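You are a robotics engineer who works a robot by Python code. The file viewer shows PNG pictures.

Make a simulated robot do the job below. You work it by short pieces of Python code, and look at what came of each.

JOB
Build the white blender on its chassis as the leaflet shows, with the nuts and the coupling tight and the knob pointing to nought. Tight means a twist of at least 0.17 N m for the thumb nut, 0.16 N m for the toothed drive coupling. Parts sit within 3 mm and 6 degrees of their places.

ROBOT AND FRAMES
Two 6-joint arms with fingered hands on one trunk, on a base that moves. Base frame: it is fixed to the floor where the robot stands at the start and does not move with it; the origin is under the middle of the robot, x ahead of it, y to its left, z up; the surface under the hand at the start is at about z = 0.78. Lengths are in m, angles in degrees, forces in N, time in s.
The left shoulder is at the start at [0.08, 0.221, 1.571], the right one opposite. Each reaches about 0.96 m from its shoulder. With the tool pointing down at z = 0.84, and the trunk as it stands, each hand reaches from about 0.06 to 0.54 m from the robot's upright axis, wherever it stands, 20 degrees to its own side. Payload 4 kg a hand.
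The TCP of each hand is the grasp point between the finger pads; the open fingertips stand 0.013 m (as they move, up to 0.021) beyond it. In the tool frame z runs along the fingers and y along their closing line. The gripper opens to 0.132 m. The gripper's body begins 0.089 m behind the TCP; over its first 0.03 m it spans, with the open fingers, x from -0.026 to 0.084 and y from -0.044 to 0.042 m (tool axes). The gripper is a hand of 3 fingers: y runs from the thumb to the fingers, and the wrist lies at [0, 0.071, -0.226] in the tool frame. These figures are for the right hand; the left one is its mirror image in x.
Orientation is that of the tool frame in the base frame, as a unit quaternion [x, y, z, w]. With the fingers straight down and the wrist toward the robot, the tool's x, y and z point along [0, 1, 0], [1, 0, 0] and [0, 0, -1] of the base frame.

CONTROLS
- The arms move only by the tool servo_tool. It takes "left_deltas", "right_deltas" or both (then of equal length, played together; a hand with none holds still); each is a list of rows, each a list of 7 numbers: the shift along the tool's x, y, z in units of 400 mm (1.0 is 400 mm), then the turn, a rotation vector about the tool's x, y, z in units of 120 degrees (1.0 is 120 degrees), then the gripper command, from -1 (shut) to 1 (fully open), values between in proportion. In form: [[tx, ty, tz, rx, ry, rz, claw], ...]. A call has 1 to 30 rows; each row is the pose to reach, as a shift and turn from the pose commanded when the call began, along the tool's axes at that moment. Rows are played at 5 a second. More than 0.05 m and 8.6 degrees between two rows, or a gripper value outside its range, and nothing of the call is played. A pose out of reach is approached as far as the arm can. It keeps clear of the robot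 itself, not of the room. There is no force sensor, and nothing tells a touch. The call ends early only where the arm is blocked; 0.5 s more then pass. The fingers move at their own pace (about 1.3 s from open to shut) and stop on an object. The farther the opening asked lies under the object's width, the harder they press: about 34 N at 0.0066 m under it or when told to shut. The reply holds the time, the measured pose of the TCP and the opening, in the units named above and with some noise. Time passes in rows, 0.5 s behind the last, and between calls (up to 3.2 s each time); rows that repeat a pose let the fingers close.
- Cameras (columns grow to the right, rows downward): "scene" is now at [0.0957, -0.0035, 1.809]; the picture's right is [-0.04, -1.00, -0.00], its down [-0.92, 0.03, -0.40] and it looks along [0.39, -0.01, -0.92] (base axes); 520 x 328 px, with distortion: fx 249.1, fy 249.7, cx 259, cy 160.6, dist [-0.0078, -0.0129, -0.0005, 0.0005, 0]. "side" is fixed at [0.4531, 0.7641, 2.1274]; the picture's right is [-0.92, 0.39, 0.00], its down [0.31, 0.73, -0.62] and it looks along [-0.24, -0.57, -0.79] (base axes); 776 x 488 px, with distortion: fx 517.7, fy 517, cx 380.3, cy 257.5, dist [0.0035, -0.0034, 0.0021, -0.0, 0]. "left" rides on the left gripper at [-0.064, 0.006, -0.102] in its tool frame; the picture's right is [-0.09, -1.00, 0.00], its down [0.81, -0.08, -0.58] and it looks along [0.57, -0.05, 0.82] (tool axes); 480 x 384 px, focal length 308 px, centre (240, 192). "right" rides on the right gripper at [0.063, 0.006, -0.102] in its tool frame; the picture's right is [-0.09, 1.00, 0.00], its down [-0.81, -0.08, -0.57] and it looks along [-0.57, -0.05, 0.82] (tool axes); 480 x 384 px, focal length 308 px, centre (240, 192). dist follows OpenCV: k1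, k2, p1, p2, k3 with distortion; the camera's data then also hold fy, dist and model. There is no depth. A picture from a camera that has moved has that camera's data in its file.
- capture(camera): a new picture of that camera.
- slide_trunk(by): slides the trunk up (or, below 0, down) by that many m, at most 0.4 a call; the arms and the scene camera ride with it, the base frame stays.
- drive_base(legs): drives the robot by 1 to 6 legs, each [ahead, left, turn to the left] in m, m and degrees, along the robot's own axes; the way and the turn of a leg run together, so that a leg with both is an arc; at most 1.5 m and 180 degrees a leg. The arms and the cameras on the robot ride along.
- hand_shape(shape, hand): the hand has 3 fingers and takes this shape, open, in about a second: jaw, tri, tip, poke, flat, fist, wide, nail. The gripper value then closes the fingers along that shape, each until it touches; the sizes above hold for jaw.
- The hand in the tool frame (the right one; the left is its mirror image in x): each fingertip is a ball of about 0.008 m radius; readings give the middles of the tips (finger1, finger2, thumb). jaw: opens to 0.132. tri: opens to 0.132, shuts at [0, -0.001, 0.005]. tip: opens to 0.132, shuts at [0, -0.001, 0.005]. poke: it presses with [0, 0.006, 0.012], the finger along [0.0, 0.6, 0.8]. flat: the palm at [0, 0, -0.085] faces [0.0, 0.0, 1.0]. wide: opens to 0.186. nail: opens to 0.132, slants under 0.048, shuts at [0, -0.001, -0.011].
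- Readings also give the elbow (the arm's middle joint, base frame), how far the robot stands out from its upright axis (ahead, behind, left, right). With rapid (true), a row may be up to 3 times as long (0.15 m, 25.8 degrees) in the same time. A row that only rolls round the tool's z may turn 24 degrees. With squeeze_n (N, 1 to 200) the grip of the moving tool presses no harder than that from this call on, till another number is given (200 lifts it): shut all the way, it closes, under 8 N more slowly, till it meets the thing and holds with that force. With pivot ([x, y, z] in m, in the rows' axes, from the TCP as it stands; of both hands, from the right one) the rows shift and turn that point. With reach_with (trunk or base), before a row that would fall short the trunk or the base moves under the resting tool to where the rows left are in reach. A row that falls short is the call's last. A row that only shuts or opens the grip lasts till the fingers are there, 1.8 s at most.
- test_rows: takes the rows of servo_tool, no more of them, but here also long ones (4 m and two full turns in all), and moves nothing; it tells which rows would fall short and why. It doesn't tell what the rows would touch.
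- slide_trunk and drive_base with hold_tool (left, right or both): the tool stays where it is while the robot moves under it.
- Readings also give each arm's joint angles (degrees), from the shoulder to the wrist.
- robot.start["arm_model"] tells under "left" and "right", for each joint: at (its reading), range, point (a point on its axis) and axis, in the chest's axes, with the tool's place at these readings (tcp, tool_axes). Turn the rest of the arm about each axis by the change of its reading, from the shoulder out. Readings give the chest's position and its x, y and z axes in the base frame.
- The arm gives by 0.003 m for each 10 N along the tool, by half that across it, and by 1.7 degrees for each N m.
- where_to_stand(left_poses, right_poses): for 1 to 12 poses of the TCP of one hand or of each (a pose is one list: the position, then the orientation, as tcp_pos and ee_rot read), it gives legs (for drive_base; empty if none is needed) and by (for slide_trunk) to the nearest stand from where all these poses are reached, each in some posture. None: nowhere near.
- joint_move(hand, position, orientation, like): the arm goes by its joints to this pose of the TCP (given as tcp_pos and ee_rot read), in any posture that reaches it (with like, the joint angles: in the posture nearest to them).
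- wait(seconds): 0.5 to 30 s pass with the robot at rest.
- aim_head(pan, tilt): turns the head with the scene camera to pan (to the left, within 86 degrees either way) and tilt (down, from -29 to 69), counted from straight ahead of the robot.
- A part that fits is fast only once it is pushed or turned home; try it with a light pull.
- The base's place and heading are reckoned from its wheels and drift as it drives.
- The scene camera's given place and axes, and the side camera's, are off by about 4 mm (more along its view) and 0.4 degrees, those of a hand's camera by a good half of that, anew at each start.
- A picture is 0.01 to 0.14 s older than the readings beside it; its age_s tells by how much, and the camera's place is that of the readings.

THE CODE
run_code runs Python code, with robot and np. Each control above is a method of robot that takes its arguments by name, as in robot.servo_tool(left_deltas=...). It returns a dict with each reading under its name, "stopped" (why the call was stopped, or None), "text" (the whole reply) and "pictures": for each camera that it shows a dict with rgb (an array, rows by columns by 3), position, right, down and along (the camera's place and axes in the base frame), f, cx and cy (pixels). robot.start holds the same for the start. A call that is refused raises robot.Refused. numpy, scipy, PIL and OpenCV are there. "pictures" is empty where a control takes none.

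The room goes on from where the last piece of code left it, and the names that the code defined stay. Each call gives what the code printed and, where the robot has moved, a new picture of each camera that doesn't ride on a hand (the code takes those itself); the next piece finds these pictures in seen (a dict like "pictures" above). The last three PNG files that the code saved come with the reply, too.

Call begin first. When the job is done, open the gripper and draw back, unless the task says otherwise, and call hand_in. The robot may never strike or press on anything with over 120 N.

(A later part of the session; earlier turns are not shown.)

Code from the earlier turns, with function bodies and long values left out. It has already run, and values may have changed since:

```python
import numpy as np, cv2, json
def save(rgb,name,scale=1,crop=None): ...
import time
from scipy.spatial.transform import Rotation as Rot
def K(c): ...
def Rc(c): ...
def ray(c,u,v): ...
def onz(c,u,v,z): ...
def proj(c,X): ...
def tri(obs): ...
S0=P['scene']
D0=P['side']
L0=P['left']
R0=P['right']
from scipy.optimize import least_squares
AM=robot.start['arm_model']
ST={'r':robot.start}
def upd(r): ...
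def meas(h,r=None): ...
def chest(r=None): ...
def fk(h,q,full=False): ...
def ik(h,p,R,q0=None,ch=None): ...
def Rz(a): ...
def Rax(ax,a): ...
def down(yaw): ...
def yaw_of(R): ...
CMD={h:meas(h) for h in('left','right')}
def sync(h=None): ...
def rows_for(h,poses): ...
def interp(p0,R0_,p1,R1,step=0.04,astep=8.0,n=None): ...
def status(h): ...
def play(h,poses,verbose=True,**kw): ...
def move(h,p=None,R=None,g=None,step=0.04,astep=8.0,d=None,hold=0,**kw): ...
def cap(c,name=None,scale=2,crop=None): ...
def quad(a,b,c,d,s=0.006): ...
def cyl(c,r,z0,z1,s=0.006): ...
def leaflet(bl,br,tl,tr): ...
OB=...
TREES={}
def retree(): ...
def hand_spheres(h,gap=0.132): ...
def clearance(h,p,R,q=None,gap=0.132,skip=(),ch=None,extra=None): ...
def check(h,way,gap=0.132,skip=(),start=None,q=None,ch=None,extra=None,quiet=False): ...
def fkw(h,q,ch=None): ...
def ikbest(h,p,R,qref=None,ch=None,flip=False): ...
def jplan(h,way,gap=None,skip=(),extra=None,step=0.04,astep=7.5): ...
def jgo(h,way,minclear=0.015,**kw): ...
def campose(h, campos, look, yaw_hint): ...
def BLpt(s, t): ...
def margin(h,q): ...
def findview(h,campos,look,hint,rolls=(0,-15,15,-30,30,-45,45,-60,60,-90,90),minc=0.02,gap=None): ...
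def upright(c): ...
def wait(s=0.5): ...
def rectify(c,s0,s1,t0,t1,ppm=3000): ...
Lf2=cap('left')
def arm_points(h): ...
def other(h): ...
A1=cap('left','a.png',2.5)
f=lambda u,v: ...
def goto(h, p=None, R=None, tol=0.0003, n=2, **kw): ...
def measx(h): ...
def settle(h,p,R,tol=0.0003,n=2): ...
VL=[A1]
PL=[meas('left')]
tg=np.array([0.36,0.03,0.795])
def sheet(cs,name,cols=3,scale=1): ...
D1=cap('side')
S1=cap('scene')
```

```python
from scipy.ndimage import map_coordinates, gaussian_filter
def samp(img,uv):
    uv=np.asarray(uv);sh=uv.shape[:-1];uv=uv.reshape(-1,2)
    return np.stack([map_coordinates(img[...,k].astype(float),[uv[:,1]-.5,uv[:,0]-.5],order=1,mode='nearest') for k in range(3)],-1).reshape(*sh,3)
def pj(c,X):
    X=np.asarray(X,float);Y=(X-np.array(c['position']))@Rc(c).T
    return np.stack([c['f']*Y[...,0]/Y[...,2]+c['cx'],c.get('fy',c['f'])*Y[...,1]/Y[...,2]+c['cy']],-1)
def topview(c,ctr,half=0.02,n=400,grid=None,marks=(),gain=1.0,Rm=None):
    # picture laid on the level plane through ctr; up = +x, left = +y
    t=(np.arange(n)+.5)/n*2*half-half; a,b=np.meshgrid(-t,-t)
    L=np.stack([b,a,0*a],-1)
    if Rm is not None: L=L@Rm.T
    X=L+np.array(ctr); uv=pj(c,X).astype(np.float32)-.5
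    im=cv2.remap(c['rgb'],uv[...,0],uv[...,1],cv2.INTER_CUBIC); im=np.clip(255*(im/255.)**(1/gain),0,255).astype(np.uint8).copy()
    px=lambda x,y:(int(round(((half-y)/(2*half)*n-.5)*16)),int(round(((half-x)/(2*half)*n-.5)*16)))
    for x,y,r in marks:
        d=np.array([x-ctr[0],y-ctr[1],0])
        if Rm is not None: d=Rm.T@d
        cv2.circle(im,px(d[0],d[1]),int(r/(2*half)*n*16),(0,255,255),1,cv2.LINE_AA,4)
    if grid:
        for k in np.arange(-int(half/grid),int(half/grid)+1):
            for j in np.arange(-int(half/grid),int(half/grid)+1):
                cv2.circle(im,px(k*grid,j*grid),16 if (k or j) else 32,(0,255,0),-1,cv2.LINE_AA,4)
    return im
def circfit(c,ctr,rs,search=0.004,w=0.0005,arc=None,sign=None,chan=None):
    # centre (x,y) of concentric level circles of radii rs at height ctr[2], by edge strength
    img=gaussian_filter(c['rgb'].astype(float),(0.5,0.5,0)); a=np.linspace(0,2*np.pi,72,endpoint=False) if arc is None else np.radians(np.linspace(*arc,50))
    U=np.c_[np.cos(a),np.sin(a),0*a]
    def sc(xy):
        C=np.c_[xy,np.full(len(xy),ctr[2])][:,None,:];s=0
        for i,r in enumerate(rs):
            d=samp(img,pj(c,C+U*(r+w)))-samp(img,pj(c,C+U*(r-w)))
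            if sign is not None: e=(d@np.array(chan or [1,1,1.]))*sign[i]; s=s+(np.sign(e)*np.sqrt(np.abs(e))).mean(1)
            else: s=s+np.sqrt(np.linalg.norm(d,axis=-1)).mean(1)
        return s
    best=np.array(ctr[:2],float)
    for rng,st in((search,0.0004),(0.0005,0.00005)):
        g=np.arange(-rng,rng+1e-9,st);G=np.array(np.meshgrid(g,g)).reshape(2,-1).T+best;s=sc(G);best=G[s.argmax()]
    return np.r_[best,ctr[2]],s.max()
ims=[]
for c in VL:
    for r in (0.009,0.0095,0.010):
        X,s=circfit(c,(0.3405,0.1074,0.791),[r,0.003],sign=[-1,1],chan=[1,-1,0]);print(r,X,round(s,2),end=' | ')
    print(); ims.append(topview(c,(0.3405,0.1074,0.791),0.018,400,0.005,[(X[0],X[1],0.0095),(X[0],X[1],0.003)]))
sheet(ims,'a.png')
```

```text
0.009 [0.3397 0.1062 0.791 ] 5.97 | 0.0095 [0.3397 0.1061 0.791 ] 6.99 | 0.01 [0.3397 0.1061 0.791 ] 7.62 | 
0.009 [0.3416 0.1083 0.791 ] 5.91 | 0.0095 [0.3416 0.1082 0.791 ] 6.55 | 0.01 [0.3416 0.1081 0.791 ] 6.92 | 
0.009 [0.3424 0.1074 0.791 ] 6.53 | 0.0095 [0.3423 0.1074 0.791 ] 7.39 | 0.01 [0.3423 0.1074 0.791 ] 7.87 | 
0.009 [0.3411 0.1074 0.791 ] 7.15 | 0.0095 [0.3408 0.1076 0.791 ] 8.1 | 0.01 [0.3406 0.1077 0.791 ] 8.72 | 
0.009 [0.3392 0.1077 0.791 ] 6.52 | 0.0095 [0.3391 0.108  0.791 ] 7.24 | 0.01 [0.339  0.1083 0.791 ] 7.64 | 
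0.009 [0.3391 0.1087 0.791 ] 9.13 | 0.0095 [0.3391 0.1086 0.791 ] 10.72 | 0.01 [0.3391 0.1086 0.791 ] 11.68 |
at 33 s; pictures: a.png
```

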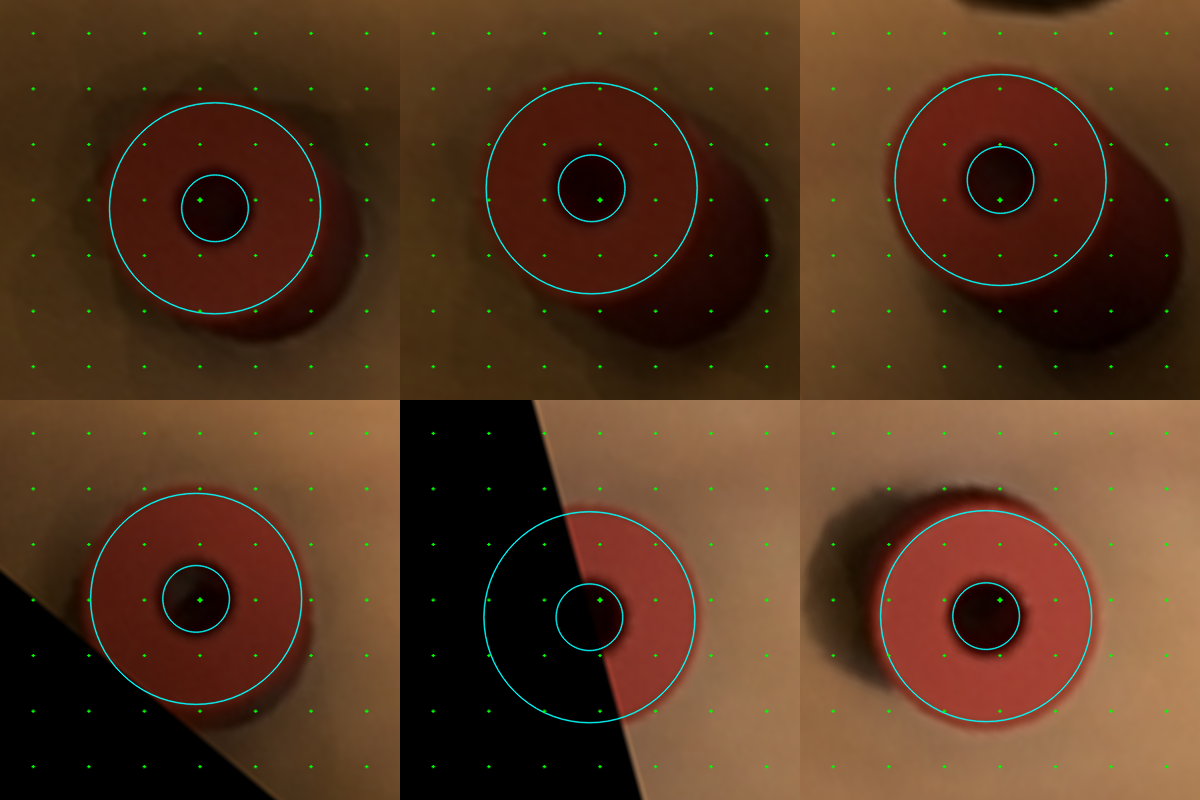

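```python
obs=[]
for i,c in enumerate(VL):
    X,s=circfit(c,(0.3405,0.1074,0.791),[0.0102,0.0032],sign=[-1,1],chan=[1,-1,0])
    if i!=4: obs.append((i,0,pj(c,X)))
ims=[]
for i in (1,5):
    c=VL[i];X,s=circfit(c,(0.2862,0.1078,0.791),[0.003],search=0.003);obs.append((i,1,pj(c,X)));ims.append(topview(c,X,0.018,400,0.005,[(X[0],X[1],0.011),(X[0],X[1],0.003)]))
for i in (0,2,3,4,5):
    c=VL[i];ctr=np.array([0.3863,-0.0589,0.8016]);T=topview(c,ctr,0.012,240).astype(float)
    m=(T[...,0]-T[...,2]>25)&(T[...,0]>110);n,lab=cv2.connectedComponents(m.astype(np.uint8));k=lab[120,120];yy,xx=np.nonzero(lab==k)
    X=ctr+[0.012-(yy.mean()+.5)*1e-4,0.012-(xx.mean()+.5)*1e-4,0];print(i,X,len(yy));obs.append((i,2,pj(c,X)));ims.append(topview(c,X,0.018,400,0.005))
g0=onz(VL[0],284.5,240.5,0.797)
for i in (0,1,2,3,4,5):
    c=VL[i];uv=pj(c,np.array([0.4765,0.073,0.786]));print(i,uv)
    ims.append(cv2.resize(c['rgb'][max(0,int(uv[1])-20):int(uv[1])+20,int(uv[0])-20:int(uv[0])+20],(400,400),interpolation=cv2.INTER_CUBIC))
sheet(ims,'a.png',4)
def ba(views,poses,obs,X0,mode,h,prior=True,fit_f=False):
    s=1 if h=='right' else -1
    M0=np.mean([Rc(c)@R for c,(p,R) in zip(views,poses)],0);M0=Rot.from_matrix(M0).as_matrix();t0=np.mean([R.T@(c['position']-p) for c,(p,R) in zip(views,poses)],0)
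    def cam(i,x):
        c=views[i];p,R=poses[i]
        if mode=='tcp': pos=p+R@t0;A=M0@R.T
        else: pos=c['position'];A=Rot.from_matrix(Rc(c)).as_matrix()
        pos=pos+A.T@x[:3]/1000;A=Rot.from_rotvec(np.radians(x[3:6])).as_matrix()@A
        return dict(position=pos,right=A[0],down=A[1],along=A[2],f=308*(1+x[6]/100),cx=240,cy=192)
    def f(x):
        X=x[7:].reshape(-1,3);r=[pj(cam(i,x),X[k])-uv for i,k,uv in obs]
        return np.r_[np.ravel(r)/0.4,x[:3]/2.5,x[3:6]/0.3,x[6]/(1 if fit_f else 0.001)]
    s=least_squares(f,np.r_[np.zeros(7),np.ravel(X0)],x_scale=np.r_[np.ones(7),np.full(np.size(X0),1e-3)])
    res=s.fun[:-7].reshape(-1,2)*0.4
    print(mode,'rms px %.2f'%np.sqrt((res**2).mean()),'x',s.x[:7],'\n',s.x[7:].reshape(-1,3));return s.x,res,(t0,M0)
X0=[(0.3405,0.1074,0.791),(0.2862,0.1078,0.791),(0.3863,-0.0589,0.8016)]
for mode in('tcp','cam'): x,res,_=ba(VL,PL,obs,X0,mode,'left');print(np.round(res,1).T)
```

```text
0 [ 0.3861 -0.0601  0.8016] 9812
2 [ 0.389  -0.0598  0.8016] 9426
3 [ 0.3871 -0.0593  0.8016] 8882
4 [ 0.3852 -0.0579  0.8016] 8569
5 [ 0.3856 -0.0583  0.8016] 8394
0 [293.5971 232.1302]
1 [224.2747 291.0704]
2 [343.3445 287.4284]
3 [368.4629 207.9422]
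4 [413.5724 121.5871]
5 [439.7616  47.8591]
tcp rms px 0.28 x [ 1.0542  0.5944 -0.1609  0.2377 -0.3801  0.3784 -0.    ] 
 [[ 0.3409  0.1081  0.7946]
 [ 0.2863  0.1072  0.7964]
 [ 0.3879 -0.0552  0.8057]]
[[ 0.5 -0.1  0.2 -0.6  0.5 -0.2 -0.2  0.1  0.  -0.2  0.1  0. ]
 [ 0.2  0.4 -0.6 -0.1  0.   0.  -0.   0.3 -0.2 -0.  -0.3  0.2]]
cam rms px 0.78 x [-0.5738  1.4357 -0.5166  0.2925 -0.6208  0.2714 -0.    ] 
 [[ 0.3407  0.1067  0.7966]
 [ 0.2866  0.1061  0.7993]
 [ 0.3875 -0.0564  0.807 ]]
[[ 1.8 -1.5  1.  -1.2  0.9 -0.4 -0.4  0.5  0.2 -1.3  0.1  0.1]
 [ 1.  -0.2 -0.8 -0.5  0.3  0.1 -0.1  1.  -0.5 -0.4  0.6 -0.4]]
at 33 s; pictures: a.png
```

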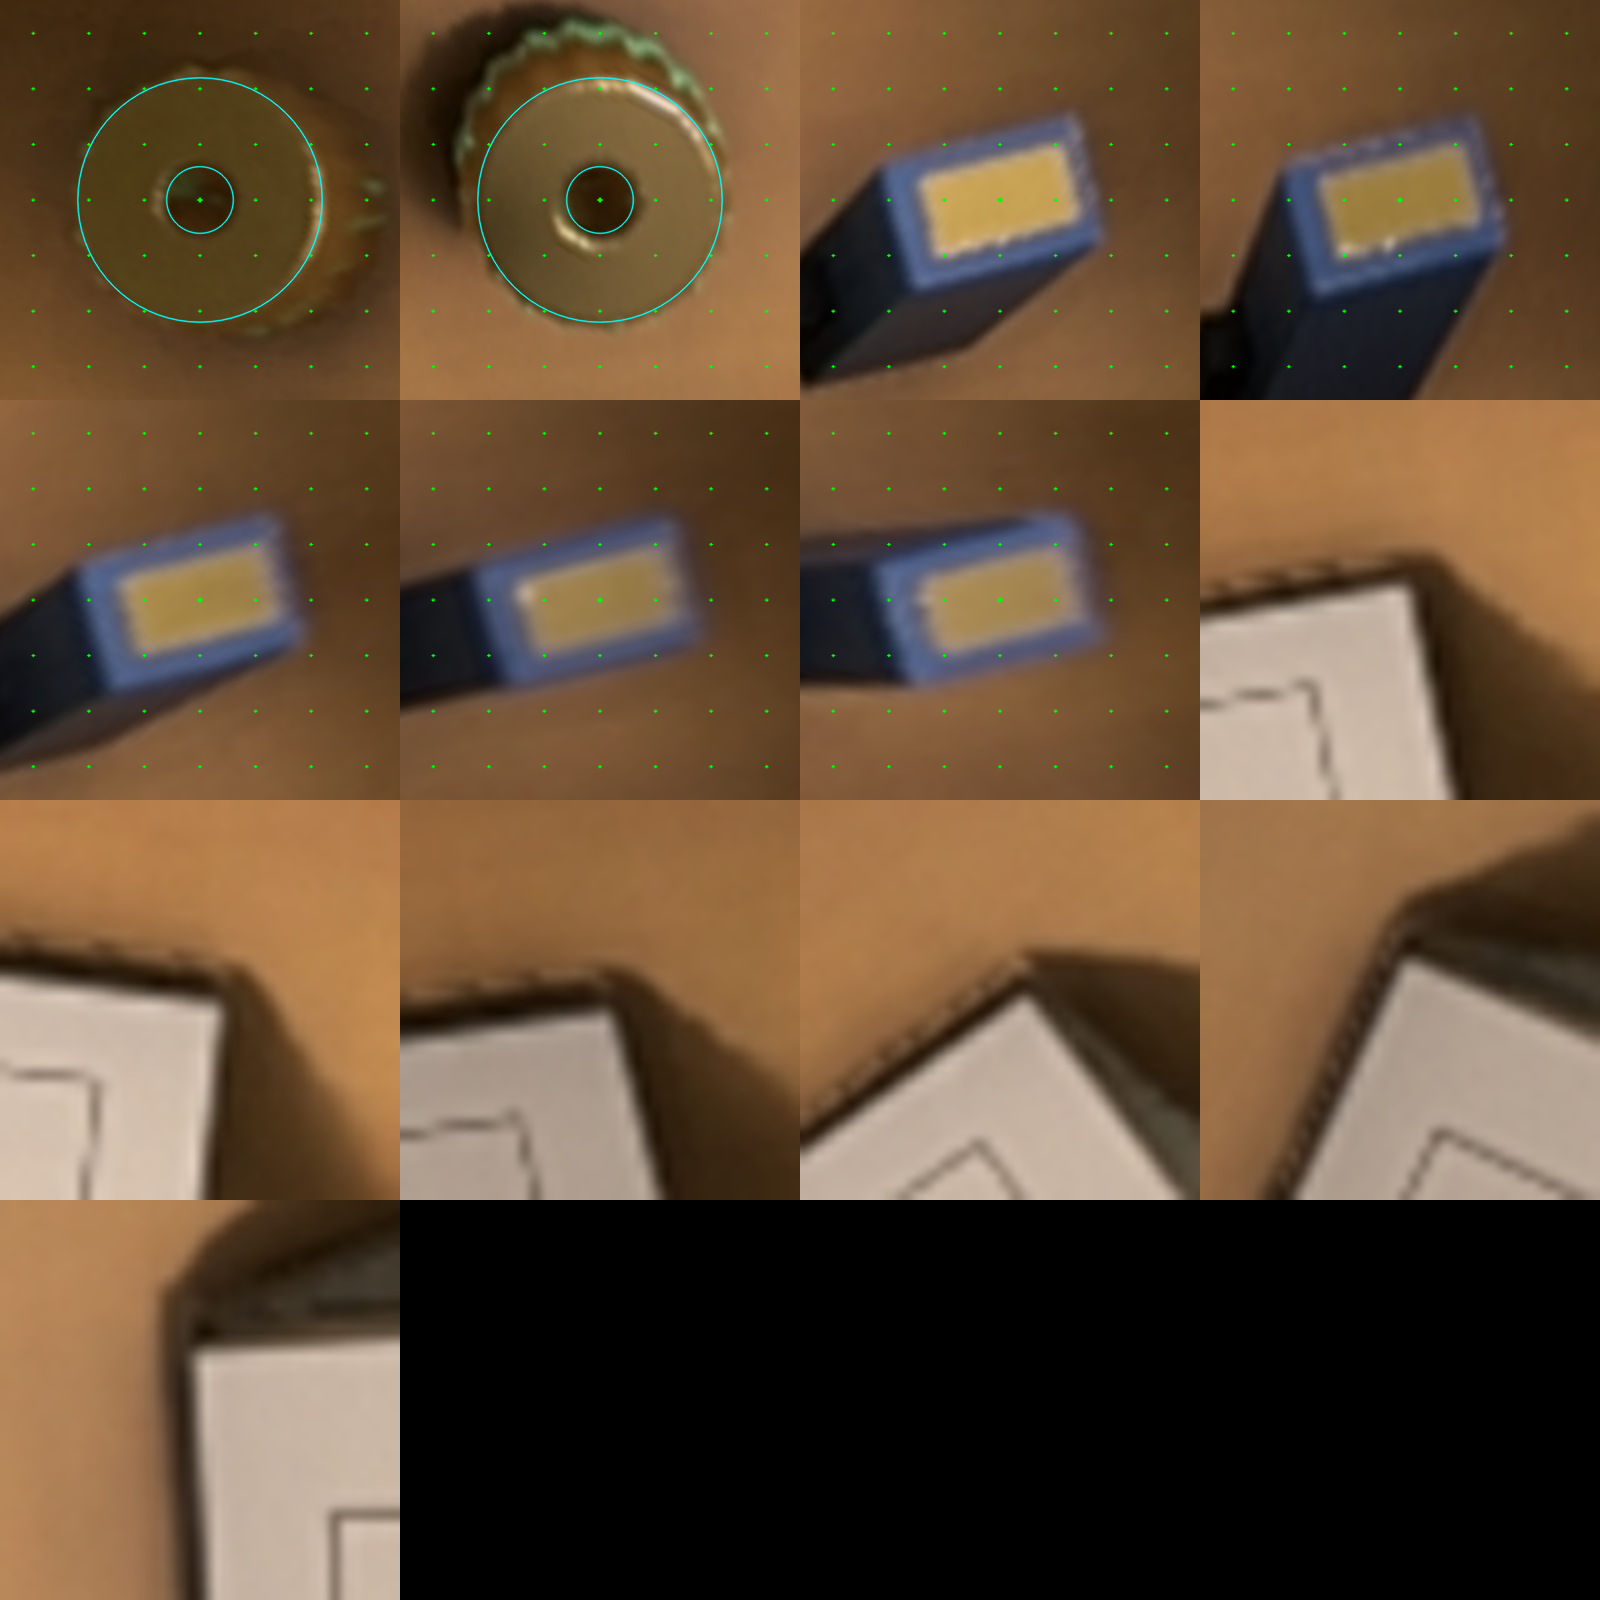

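```python
inner=[(284.2,240.3),(213.7,298.7),(335.0,298.5),(366.0,221.1),(417.0,134.0),(452.4,58.3)]
outer=[(293.9,230.3),(226.3,291.2),(344.2,288.0),(370.7,206.2),(413.4,116.3),(438.1,42.1)]
obsL=obs+[(i,3,np.array(u)) for i,u in enumerate(inner)]+[(i,4,np.array(u)) for i,u in enumerate(outer)]
X0L=X0+[(0.483,0.067,0.795),(0.4765,0.073,0.786)]
x,res,(t0,M0)=ba(VL,PL,obsL,X0L,'tcp','left',fit_f=True);print(np.round(res,1).T)
x,res,(t0,M0)=ba(VL,PL,obsL,X0L,'tcp','left');print(np.round(res,1).T)
MOUNT={}
def setmount(h,x,t0,M0):
    MOUNT[h]=(t0+M0.T@x[:3]/1000,Rot.from_rotvec(np.radians(x[3:6])).as_matrix()@M0);print(h,MOUNT[h])
setmount('left',x,t0,M0)
p,R=meas('right',robot.start);MOUNT['right']=(np.array([0.063,0.006,-0.102]),Rot.from_matrix(Rc(R0)@R).as_matrix())
def mkcam(h,rgb,p,R):
    t,M=MOUNT[h];A=M@R.T
    return dict(rgb=rgb,position=p+R@t,right=A[0],down=A[1],along=A[2],f=308.,cx=240.,cy=192.,tp=p,tR=R,h=h)
def look(h,name=None,scale=2,w=0.5,n=1):
    if w: wait(w)
    rgb=np.mean([cap(h)['rgb'] for i in range(n)],0).astype(np.uint8)
    c=mkcam(h,rgb,*meas(h))
    if name: save(rgb,name,scale)
    return c
def recam(c): return mkcam(c['h'],c['rgb'],c['tp'],c['tR'])
def toolcam(c): return mkcam(c['h'],c['rgb'],np.zeros(3),np.eye(3))
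sync('left');other('left')
jgo('left',[((0.33,0.12,0.97),down(-150)),((0.33,0.25,0.96),down(-100))]);B1=look('left')
sync('left');jgo('left',[((0.59,0.24,0.97),down(-100))]);B2=look('left')
sheet([B1,B2],'a.png',2,1.7)
```

```text
tcp rms px 0.25 x [ 1.2986  1.4442 -0.0543  0.0139 -0.3498  0.4796  0.0538] 
 [[ 0.3409  0.108   0.7948]
 [ 0.2863  0.107   0.7968]
 [ 0.3881 -0.0551  0.8056]
 [ 0.481   0.0685  0.7942]
 [ 0.4756  0.0772  0.7883]]
[[ 0.4 -0.2  0.3 -0.8  0.5 -0.2 -0.3  0.2 -0.  -0.2  0.1  0.1  0.1  0.3 -0.3 -0.2  0.   0.2 -0.   0.1  0.  -0.2  0.1  0.1]
 [ 0.2  0.5 -0.5 -0.1 -0.1  0.1 -0.1  0.1 -0.2 -0.  -0.2  0.3  0.1  0.2 -0.2 -0.  -0.4  0.3  0.   0.3 -0.3 -0.  -0.2  0.2]]
tcp rms px 0.25 x [ 1.2956  1.4942 -0.0094  0.0114 -0.3512  0.4816  0.    ] 
 [[ 0.3409  0.108   0.7949]
 [ 0.2863  0.107   0.7969]
 [ 0.3881 -0.0551  0.8057]
 [ 0.481   0.0685  0.7943]
 [ 0.4756  0.0772  0.7884]]
[[ 0.4 -0.2  0.3 -0.8  0.5 -0.2 -0.3  0.2 -0.1 -0.2  0.1  0.1  0.1  0.3 -0.3 -0.2  0.   0.2 -0.   0.1  0.  -0.2  0.1  0.1]
 [ 0.2  0.5 -0.5 -0.2 -0.1  0.1 -0.   0.1 -0.2 -0.  -0.2  0.3  0.1  0.2 -0.2 -0.  -0.4  0.3  0.   0.3 -0.3 -0.  -0.2  0.2]]
left (array([-0.0633,  0.005 , -0.1031]), array([[-0.103 , -0.9947, -0.0002],
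       [ 0.8134, -0.0842, -0.5755],
       [ 0.5725, -0.0594,  0.8178]]))
 -> [0.33 0.12 0.97] ikerr 0.0 n 9 clear (np.float64(0.047), 'shell', 24) q [ -36.  -23.    0.  116.  -37.  -78. -111.] zmin 0.870
 -> [0.33 0.25 0.96] ikerr 0.0 n 7 clear (np.float64(0.055), 'shell', 24) q [-10. -21.   0. 114. -40. -92. -92.] zmin 0.960
left t=36.4 p=[0.3304 0.2518 0.9595] yaw=-99.9 err_mm=[ 0.4  1.8 -0.5] rot_err=[-0.2  0.   0.1] gap=0.1321 q=[-8.9, -21.8, 0.0, 114.4, -39.7, -91.3, -92.5]
 -> [0.59 0.24 0.97] ikerr 0.0 n 7 clear (np.float64(0.032), 'shell', 0) q [ -6.  19.   0.  71. -40. -88. -93.] zmin 0.941
left t=38.8 p=[0.5888 0.2401 0.9726] yaw=-100.0 err_mm=[-1.2  0.1  2.6] rot_err=[-0.2  0.4  0. ] gap=0.1321 q=[-5.8, 18.1, 0.0, 74.0, -39.7, -88.9, -94.5]
at 39 s; pictures: scene, side, a.png
```

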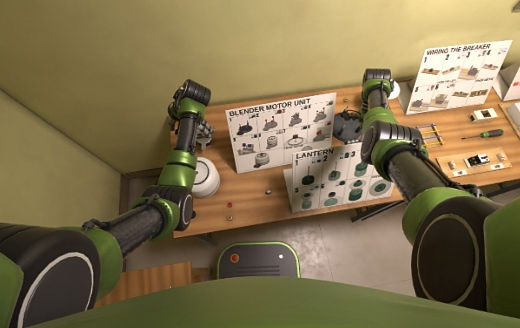

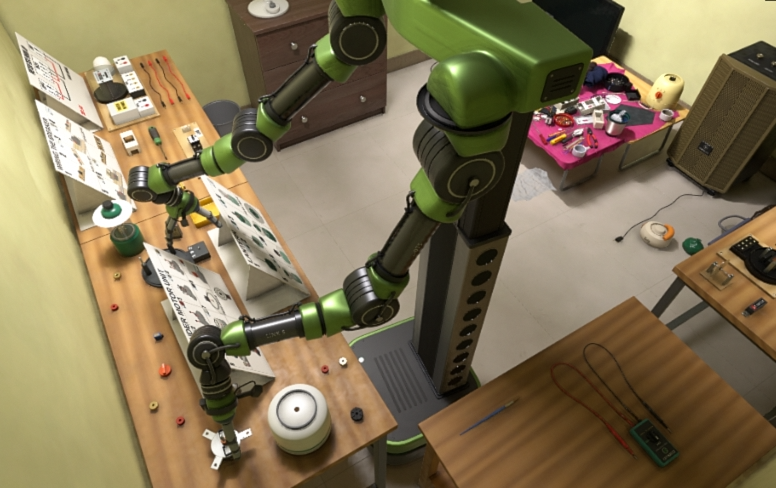

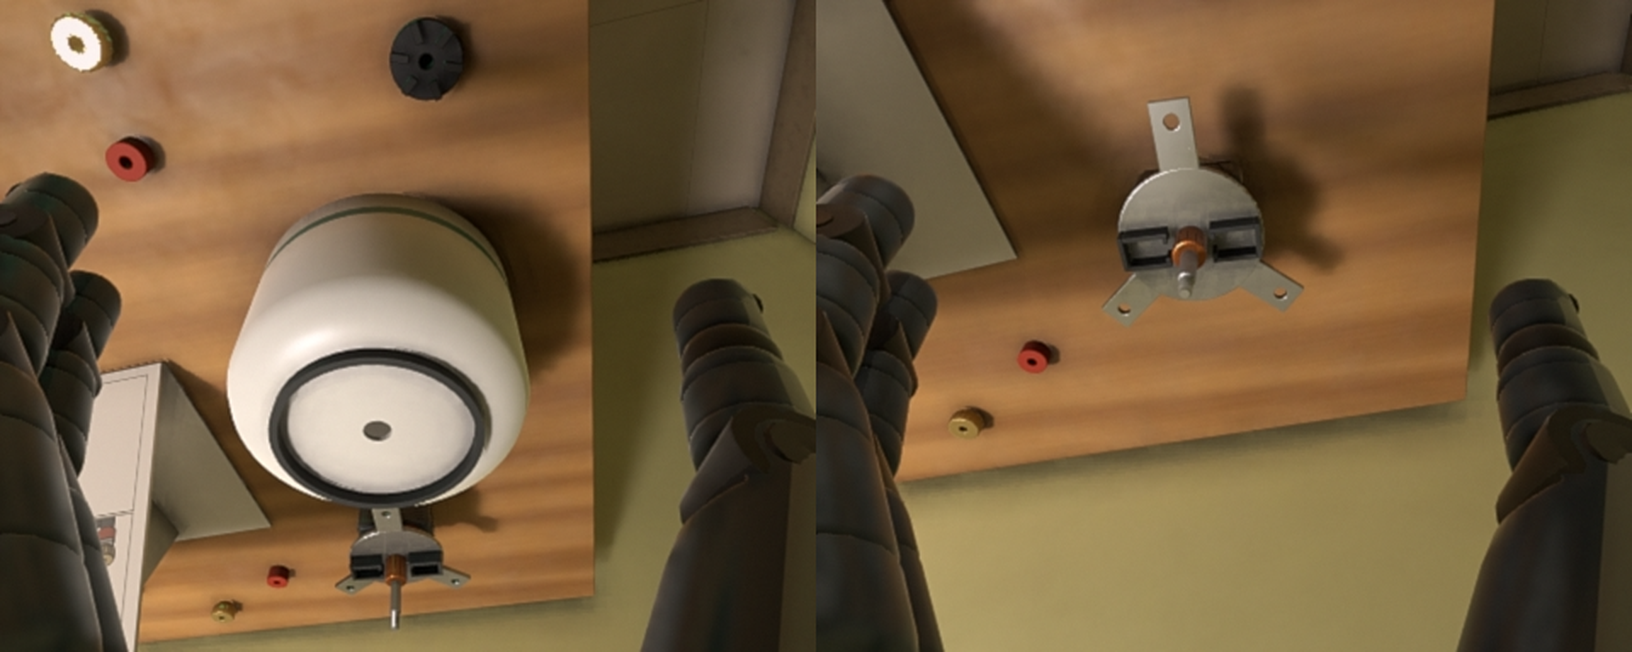

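```python
def go(h,way,**kw):
    sync(h);other(h);return jgo(h,way,**kw)
go('left',[((0.66,0.26,0.96),down(-160))]);B3=look('left')
go('left',[((0.72,0.20,0.95),down(-150))]);B4=look('left')
sheet([B3,B4],'a.png',2,1.7)
B0=mkcam('left',L0['rgb'],*meas('left',robot.start))
D1=cap('side')
for n,(u,v) in dict(brush2=(158,336.5),knob=(165,370),nut2=(153.5,406),g2=(180.5,421),g3=(114.3,307.3),nut3=(117,276)).items(): print(n,onz(D1,u,v,0.797))
```

```text
-> [0.66 0.26 0.96] ikerr 0.0 n 10 clear (np.float64(0.062), 'motor', 12) q [   2.   22.    0.   66.  -15.  -50. -156.] zmin 0.958
left t=41.9 p=[0.6613 0.2582 0.96  ] yaw=-160.0 err_mm=[ 1.3 -1.8 -0. ] rot_err=[ 0.4 -0.2  0. ] gap=0.1321 q=[1.3, 20.8, 0.0, 67.7, -16.0, -50.6, -155.5]
 -> [0.72 0.2  0.95] ikerr 0.0 n 3 clear (np.float64(0.051), 'motor', 0) q [  -6.   38.    0.   37.  -32.  -45. -128.] zmin 0.950
left t=43.6 p=[0.7147 0.1983 0.9463] yaw=-150.3 err_mm=[-5.3 -1.7 -3.7] rot_err=[-0.2  0.1 -0.3] gap=0.1321 q=[-5.6, 35.6, 0.0, 41.7, -30.2, -47.0, -129.7]
brush2 [ 0.7585 -0.1769  0.797 ]
knob [ 0.7557 -0.0609  0.797 ]
nut2 [0.7996 0.0333 0.797 ]
g2 [0.7403 0.1025 0.797 ]
g3 [ 0.8659 -0.3316  0.797 ]
nut3 [ 0.8468 -0.4508  0.797 ]
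at 44 s; pictures: scene, side, a.png
```

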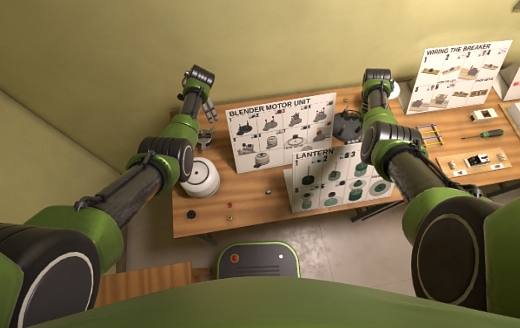

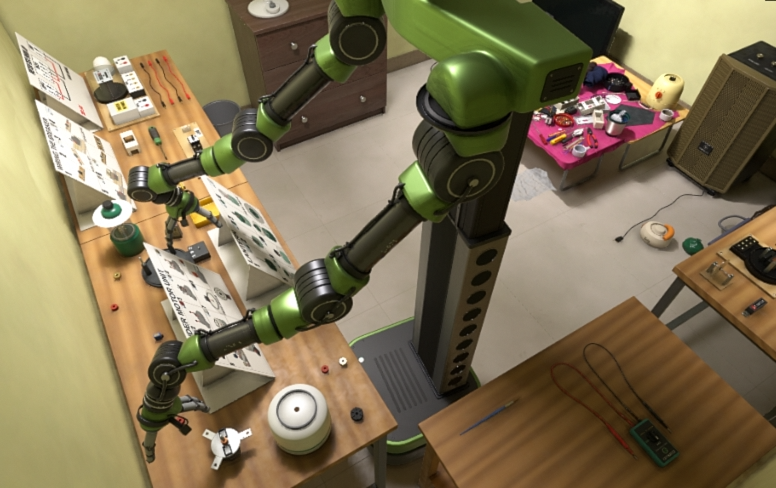

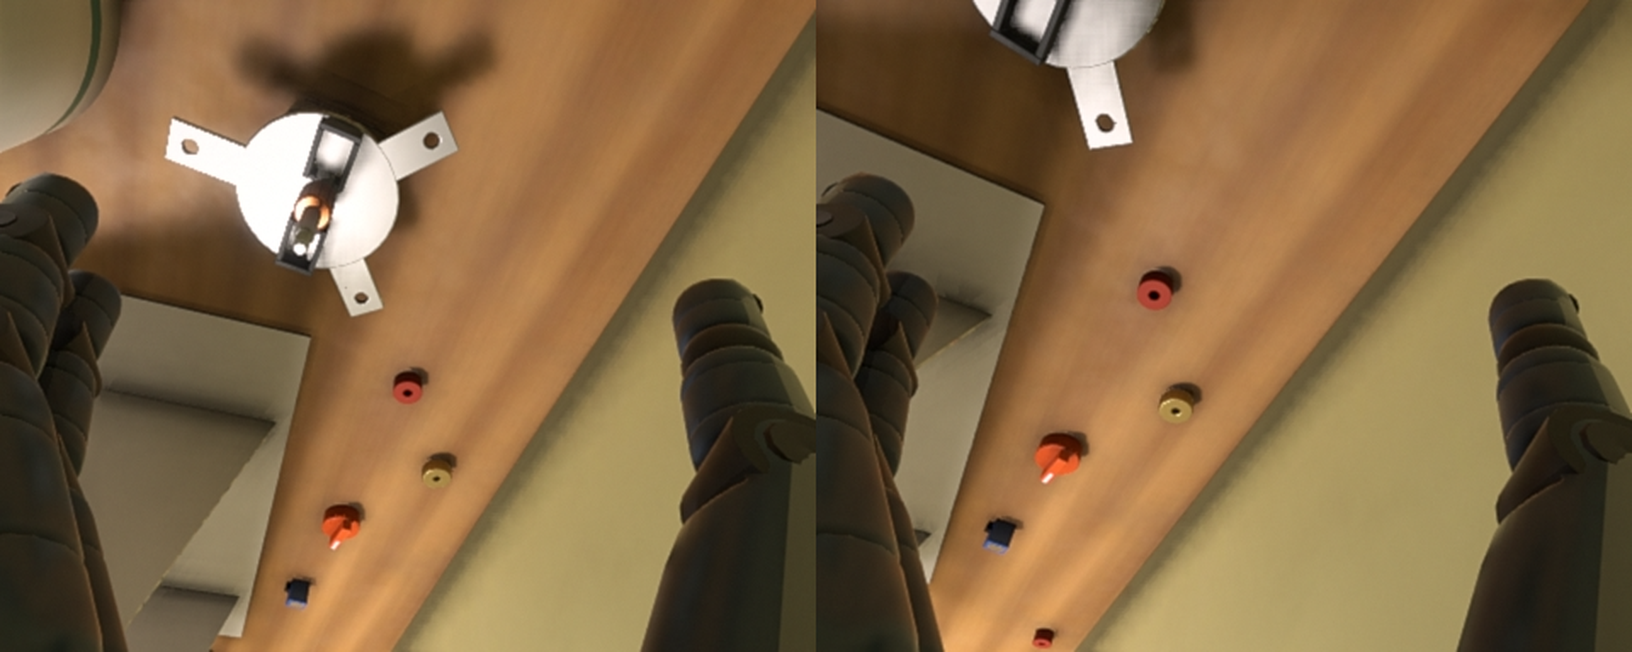

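```python
Mh=[tri([(B2,208.8,71.2),(B3,111.2,85.9),(B0,274,170)]),tri([(B2,181.2,182.4),(B3,212.4,175.3),(B0,173.5,123),(B4,170,72.4)]),tri([(B2,273.5,172.9),(B3,254.1,82.4),(B0,179,201)])]
for m in Mh: print(m)
print('tip',tri([(B2,217.6,171.8),(B3,177,145.3),(B0,211,197.5),(B1,232.4,368)]))
print('g2',tri([(B2,(1032-816)/1.7,361/1.7),(B3,407/1.7,392/1.7),(B4,(1154-816)/1.7,295/1.7)]))
print('n2',tri([(B2,(963-816)/1.7,428/1.7),(B3,436/1.7,478/1.7),(B4,(1176-816)/1.7,410/1.7)]))
print('shellhole',tri([(B1,377/1.7,430/1.7),(D0,110+747/4,290+477/4),(S0,160+181/5,70+513/5)]))
print('coupling',tri([(B1,425/1.7,61/1.7),(D0,357,414)]))
print('wall base',onz(B2,(1465-816)/1.7,398/1.7,0.783),onz(B2,(905-816)/1.7,480/1.7,0.783),onz(B3,400/1.7,648/1.7,0.783))
print('foot',onz(B3,309/1.7,337/1.7,0.786),onz(B3,243/1.7,636/1.7,0.786),'fin',onz(B3,275/1.7,422/1.7,0.786),onz(B3,238/1.7,596/1.7,0.786))
zc=np.mean([m[0][2] for m in Mh]);ctr=np.array([0.638,0.223,zc])
sheet([topview(c,ctr,0.07,560,0.01) for c in (B2,B3)],'a.png',2)
save(B1['rgb'],'b.png',8,(170,285,300,384))
save(VL[4]['rgb'],'c.png',1) if False else None
```

```text
(array([0.5815, 0.2187, 0.8385]), [array([-0.1,  0.1]), array([1.2, 0.3]), array([0.9, 0.2])])
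(array([0.6752, 0.181 , 0.84  ]), [array([-0.4, -0.7]), array([-0.2,  0.6]), array([1. , 0.8]), array([2.1, 1. ])])
(array([0.6723, 0.2654, 0.8382]), [array([-0.3, -0.3]), array([0.7, 0.3]), array([0.2, 0.2])])
tip (array([0.6382, 0.2218, 0.8875]), [array([-0.2, -0.5]), array([ 1.2, -1. ]), array([-0. ,  0.9]), array([-1. ,  0.2])])
g2 (array([0.7403, 0.099 , 0.7963]), [array([ 0.1, -0.1]), array([-0.6,  0.4]), array([ 0.8, -0.2])])
n2 (array([0.7987, 0.0303, 0.7978]), [array([ 0.3, -0.2]), array([-0.5,  0.1]), array([0.5, 0.2])])
shellhole (array([0.4499, 0.2309, 0.8876]), [array([1., 1.]), array([0.8, 0.2]), array([ 0.5, -0.2])])
coupling (array([0.3076, 0.2622, 0.7892]), [array([-0.4,  0.9]), array([0.2, 0.1])])
wall base [0.8078 0.4071 0.783 ] [ 0.8718 -0.0541  0.783 ] [ 0.9087 -0.2645  0.783 ]
foot [0.666  0.1069 0.786 ] [ 0.7385 -0.3061  0.786 ] fin [0.6698 0.0227 0.786 ] [ 0.7112 -0.2273  0.786 ]
at 44 s; pictures: a.png, b.png
```

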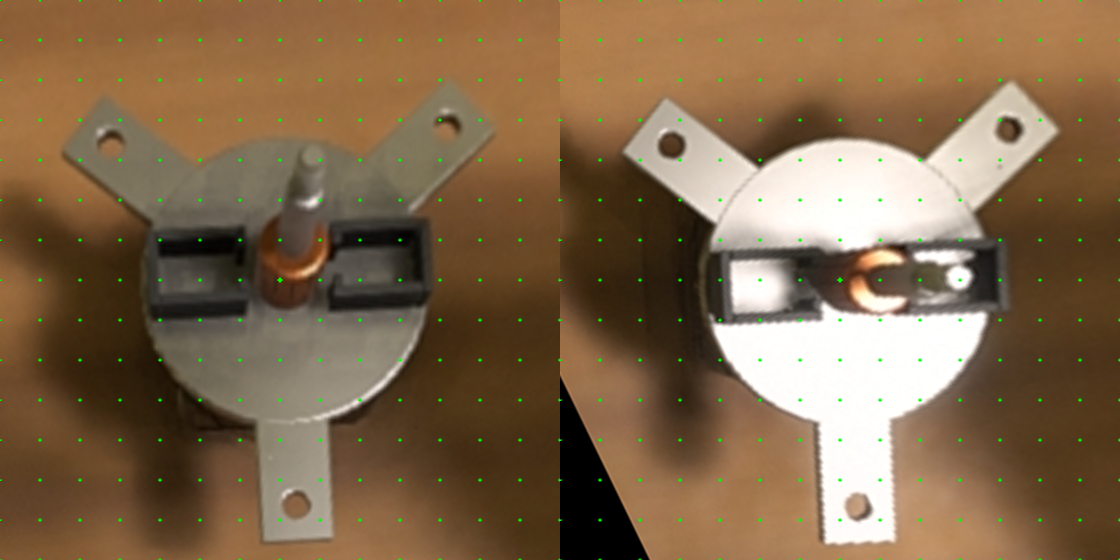

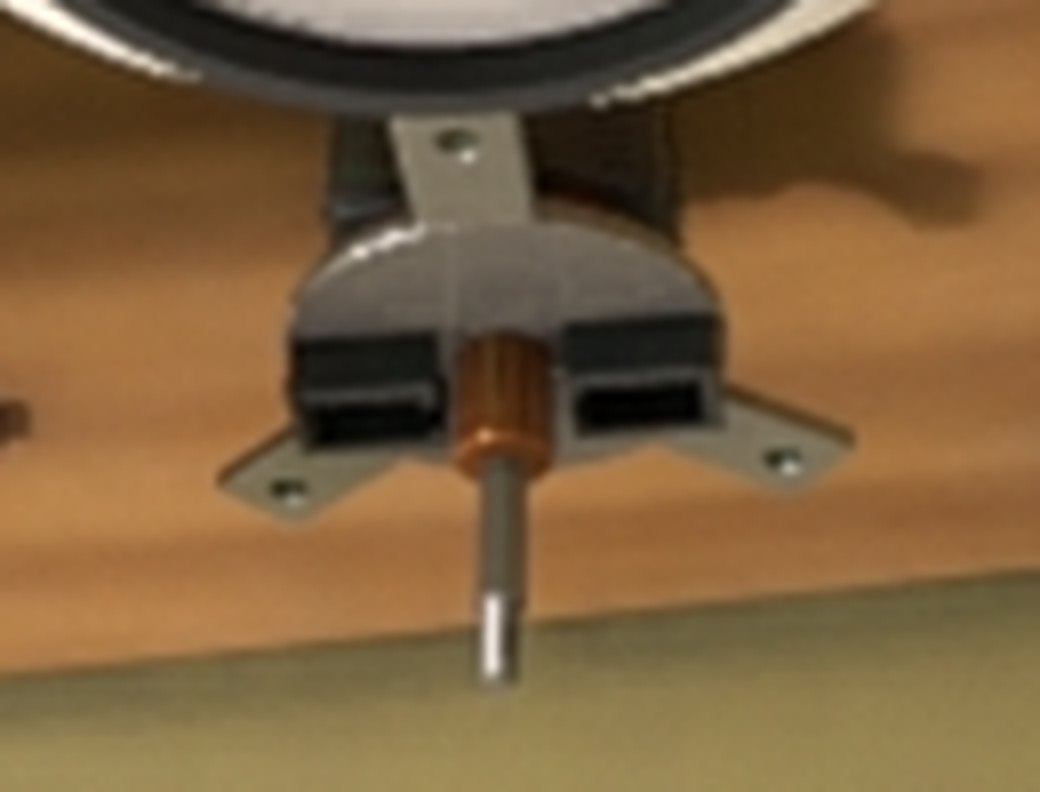

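```python
S1=cap('scene');D1=cap('side')
save(S1['rgb'],'a.png',4.5,(150,170,430,300));save(D1['rgb'],'b.png',4.5,(320,290,520,488))
print('leg right foot',onz(S0,352,220,0),onz(S0,362,219,0),'left',onz(S0,214,242,0))
print('base lamp',tri([(S0,281,256.5),(D0,361,360)]))
```

```text
leg right foot [ 0.3861 -0.6808  0.    ] [ 0.3904 -0.7541  0.    ] left [0.2706 0.3043 0.    ]
base lamp (array([ 0.1539, -0.1338,  0.2596]), [array([ 0.2, -0.5]), array([0.8, 0.1])])
at 44 s; pictures: a.png, b.png
```

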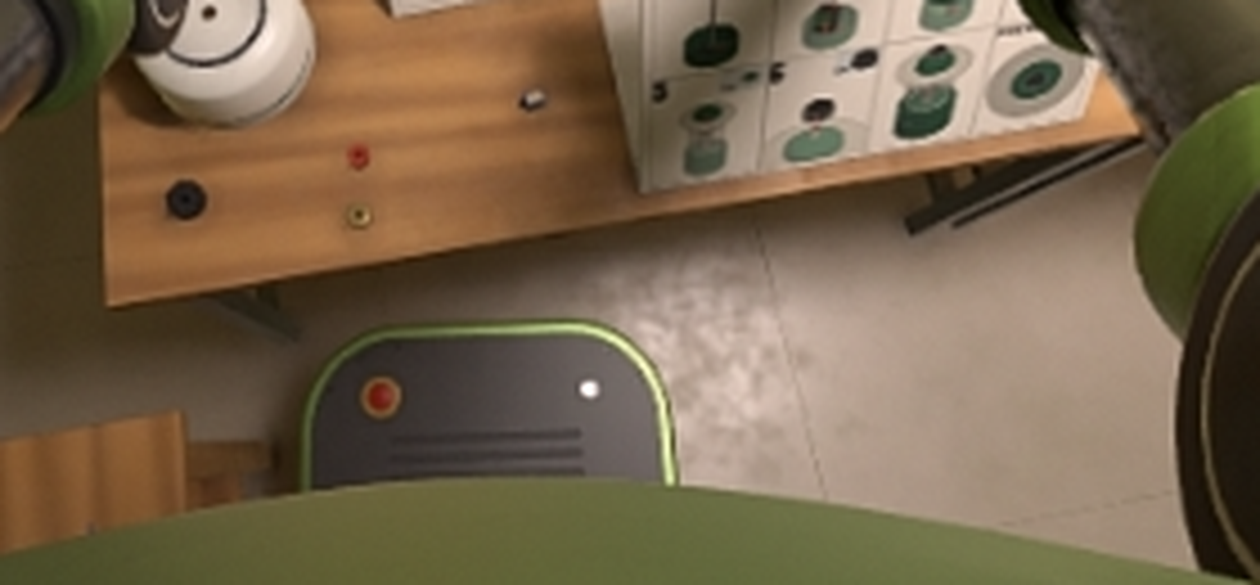

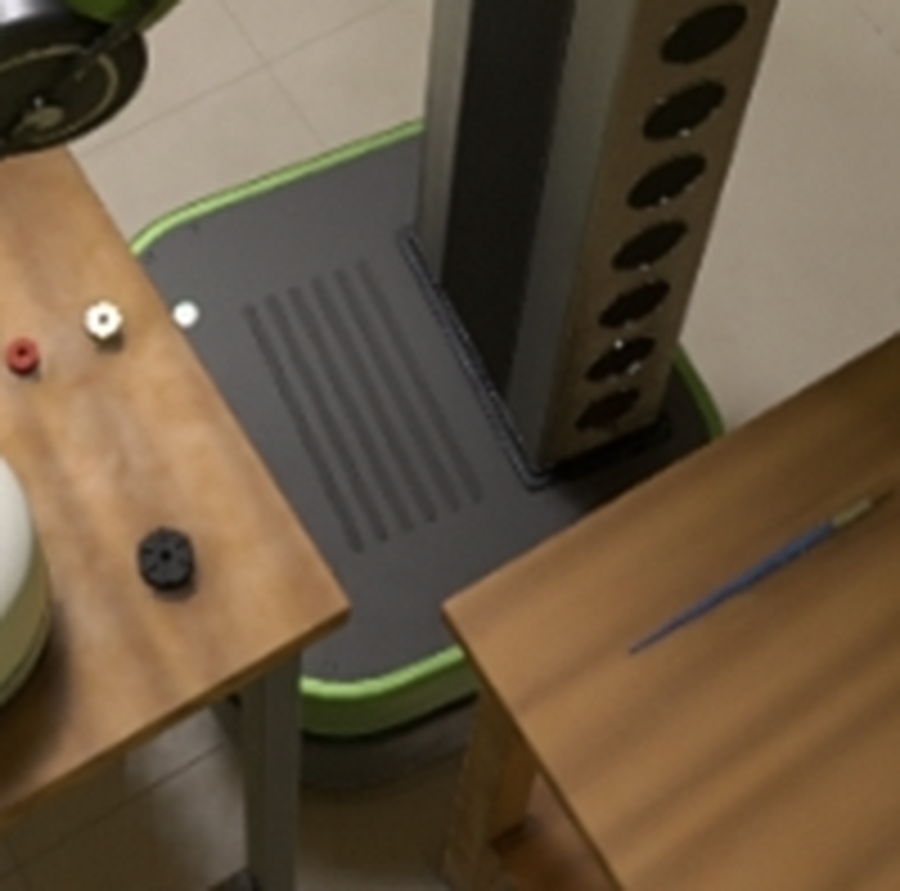

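```python
print('column front',onz(D1,320+405/4.5,290+233/4.5,0.26),onz(D1,320+533/4.5,290+487/4.5,0.26))
def leaflet(bl,br,tl,tr):
    bl,br,tl,tr=map(np.array,(bl,br,tl,tr)); u=np.r_[((tl+tr)-(bl+br))[:2],0];u/=np.linalg.norm(u);L=[quad(bl,br,tr,tl),quad(bl,br,br+u*.19,bl+u*.19)]
    for s in(0.2,0.8):
        mb=bl*(1-s)+br*s;mt=tl*(1-s)+tr*s;L.append(quad(mb,mb+u*0.182,mb+(mt-mb)*0.85,mb+(mt-mb)*0.85))
    return np.vstack(L)
OB['BL']=leaflet((0.4756,0.0772,0.787),(0.548,-0.338,0.787),(0.6246,0.101,1.048),(0.697,-0.317,1.047))
OB['LA']=leaflet((0.299,-0.150,0.787),(0.357,-0.567,0.787),(0.45,-0.13,1.047),(0.507,-0.547,1.047))
OB['wall']=quad((0.79,0.6,0.7),(1.0,-0.9,0.7),(1.0,-0.9,1.6),(0.79,0.6,1.6),0.012)
OB.pop('arm',None);retree()
def hand_spheres(h,gap=0.132):
    s=1 if h=='right' else -1; L=[]
    def seg(a,b,r0,r1,n=6):
        for t in np.linspace(0,1,n): L.append(np.r_[np.array(a)*(1-t)+np.array(b)*t,r0*(1-t)+r1*t])
    yt=gap/2+0.008; yk=max(0.04,yt-0.012)
    for x in(-0.012,0.012):
        seg((x,yt,0.005),(x*1.2,yk,-0.045),0.009,0.013); seg((x*1.2,yk,-0.045),(x,0.025,-0.1),0.013,0.015)
    seg((0,-yt,0.004),(0,-yk,-0.045),0.009,0.013); seg((0,-yk,-0.045),(0,-0.025,-0.1),0.013,0.015)
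    seg((0,0,-0.125),(0,0.071,-0.226),0.045,0.063)
    seg((s*0.03,0.006,-0.11),(s*0.066,0.006,-0.108),0.022,0.024,3)
    return np.array(L)
def clearance(h,p,R,q=None,gap=0.132,skip=(),ch=None,extra=None):
    H=hand_spheres(h,gap)
    if extra is not None: H=np.vstack([H,extra])
    X=H[:,:3]@R.T+p; rad=H[:,3]
    if q is not None:
        cp,cR=ch or chest();T,A,pts=fk(h,q,True);pts=[cR@x+cp for x in pts]
        Y=np.vstack([np.linspace(pts[3],pts[5],10),np.linspace(pts[1],pts[3],8)]);X=np.vstack([X,Y]);rad=np.r_[rad,np.r_[.075,.07,.06,.055,.05,.045,.045,.05,.055,.06],np.full(8,0.065)]
    best=(9,None,None)
    for k,t in TREES.items():
        if k in skip: continue
        d=t.query(X,distance_upper_bound=0.2)[0]-rad;i=d.argmin()
        if d[i]<best[0]: best=(round(float(d[i]),3),k,int(i))
    return best
def yawscan(h,p,ch=None,gap=0.04,skip=(),yaws=np.arange(-230,231,15),tilt=None,minc=0.012):
    cp,cR=ch or chest(); sh=cp+cR@np.array(AM[h]['point'][0]);az=np.degrees(np.arctan2(p[1]-sh[1],p[0]-sh[0]));out=[]
    hd=np.degrees(np.arctan2(cR[1,0],cR[0,0]));s=1 if h=='left' else -1
    for y in yaws:
        rel=y-az
        if abs(rel)>178: continue
        R=down(y) if tilt is None else tilt@down(y)
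        q,e=ik(h,p,R,[s*((az-hd+180)%360-180),15,0,70,s*35*np.sin(np.radians(rel)),-80,s*rel],ch)
        if e<0.5 and margin(h,q)>3 and q[3]>15:
            c=clearance(h,np.array(p),R,q,gap,skip,ch)
            if c[0]>minc: out.append(f'{y}({int(c[0]*1000)})')
    return ' '.join(out)
KEY=dict(A=(0.657,-0.4015,0.86),B=(0.669,-0.4865,0.86),C=(0.754,-0.431,0.86),ctr=(0.6985,-0.439,0.86),ctrhi=(0.6985,-0.439,0.92),knobT=(0.5825,-0.453,0.82),
 g3=(0.866,-0.335,0.795),n3=(0.847,-0.455,0.795),b2=(0.7585,-0.18,0.805),knob=(0.7557,-0.064,0.805),n2=(0.799,0.03,0.795),g2=(0.74,0.099,0.795),motor=(0.638,0.222,0.83),shell=(0.45,0.231,0.85),coup=(0.3076,0.262,0.795),n1=(0.286,0.107,0.795),g1=(0.341,0.108,0.795),b1=(0.388,-0.055,0.805))
def chat(x,y,hd,z=1.57): return (np.array([x,y,z]),Rz(hd))
t0_=time.time()
ch=chat(0.261,-0.347,8,1.52)
for k,p in KEY.items():
    for h in('left','right'):
        if h=='right' and p[1]>-0.05: continue
        print(k,h,yawscan(h,p,ch,skip=(k,)))
print(time.time()-t0_)
```

```text
column front [-0.0564 -0.1333  0.26  ] [-0.0542  0.1257  0.26  ]
A left -140(23) -125(34) -110(34) -95(34) -80(32) 10(17) 130(19)
A right -140(15) -125(16) -110(19) -95(21) -80(23) -65(21) -50(24) -35(23) 130(19) 145(17) 160(15)
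B left -215(31) -200(32) -185(33) -170(35) -155(39) -140(47) -125(59) -110(66) -95(63) 10(37) 25(26) 40(21) 55(22) 70(30) 85(43) 100(39) 115(35)
B right -140(14) -125(16) -110(20) -95(21) -80(23) -65(21) -50(23) 85(21) 100(22) 115(20) 130(19) 145(16) 160(13)
C left -200(35) -185(51) -170(57) -155(56) -140(55) -125(61) -110(57) 40(34) 55(33) 70(20)
C right -155(21) -140(22) -125(24) -110(23) -95(27) -80(28) -65(31) -50(33) -35(38) 70(37) 85(23) 145(20) 160(23) 175(21) 190(21)
ctr left -200(32) -185(34) -170(34) -155(36) -140(45) -125(59) -110(75) -95(71) -80(67) -65(64) -5(52) 10(41) 25(37) 40(26) 55(13) 130(27)
ctr right -140(21) -125(21) -110(23) -95(21) -80(23) -65(23) -50(26) 130(21) 145(21) 160(20) 175(20) 190(19)
ctrhi left -200(39) -185(32) -170(32) -155(41) -140(54) -125(68) -110(76) -95(74) 25(67) 40(61) 55(52) 70(46) 85(43) 100(44) 115(46) 130(48)
ctrhi right -140(55) -125(54) -110(50) -95(48) -80(45) -65(43) 100(43) 115(46) 130(48) 145(51) 160(54) 175(55) 190(56)
knobT left -65(15) -50(32) -35(32) -20(29) -5(24) 10(22) 25(26) 40(20)
knobT right 
g3 left 
g3 right 
n3 left 
n3 right 100(29) 115(35) 130(19)
b2 left -35(18) -20(14) 40(16)
b2 right 
knob left 55(15)
knob right 
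n2 left 
g2 left -50(18)
motor left -20(19) -5(33) 10(49) 25(65) 40(73) 55(82) 70(83) 85(83) 100(81) 115(72) 130(64) 145(59) 160(58) 175(60) 190(58) 205(41)
shell left -95(98) -80(95) -65(91) -50(85) -35(84) -20(89) -5(90) 10(95) 130(112) 145(107) 160(102) 175(99) 190(99) 205(99) 220(99)
coup left -80(30) -65(25) -50(18) -35(15) -20(17) -5(17) 10(16) 25(14) 130(25) 145(22) 160(18) 175(18) 190(22) 205(29) 220(30)
n1 left -80(88) -65(88) -50(88) -35(86) -20(82) -5(76) 10(71) 25(68) 40(67) 55(69) 130(42) 145(48) 160(60) 175(75)
g1 left -80(48) -65(48) -50(48) -35(48) -20(47) -5(43) 10(37) 25(34) 40(35) 175(25) 190(41) 205(41) 220(37)
b1 left -140(20) 55(39) 70(39) 85(39) 100(39) 115(39) 130(39) 145(39) 160(39) 175(37) 190(34) 205(27)
b1 right 205(16) 220(20)
20.41623616218567
at 44 s; pictures: none, as the robot has not moved
```

```python
OB['table']=quad((0.2157,0.3314,0.783),(0.40,-0.98,0.783),(1.0,-0.9,0.783),(0.808,0.407,0.783),0.008);retree()
go('left',[((0.62,0.26,1.0),down(-120)),((0.33,0.2,1.0),down(-120)),((0.17,0.08,0.86),Rax((0,1,0),-5)@down(-130))])
U1=look('left'); save(255*(U1['rgb']/255.)**0.6,'a.png',2)
```

```text
-> [0.62 0.26 1.  ] ikerr 0.0 n 5 clear (0.057, 'motor', 0) q [  -2.   20.    0.   76.  -36.  -77. -115.] zmin 0.948
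 -> [0.33 0.2  1.  ] ikerr 0.0 n 9 clear (0.065, 'shell', 0) q [ -21.  -23.    0.  122.  -39.  -91. -102.] zmin 0.974
 -> [0.17 0.08 0.86] ikerr 0.0 n 9 clear (0.063, 'shell', 24) q [ -83.  -24.    0.   98.  -33. -102.  -45.] zmin 0.860
left t=49.3 p=[0.1723 0.0808 0.859 ] yaw=-129.6 err_mm=[ 2.3  0.8 -1. ] rot_err=[-0.  -0.1  0.3] gap=0.1321 q=[-82.7, -24.5, 0.0, 98.0, -33.4, -102.0, -44.1]
at 50 s; pictures: scene, side, a.png
```

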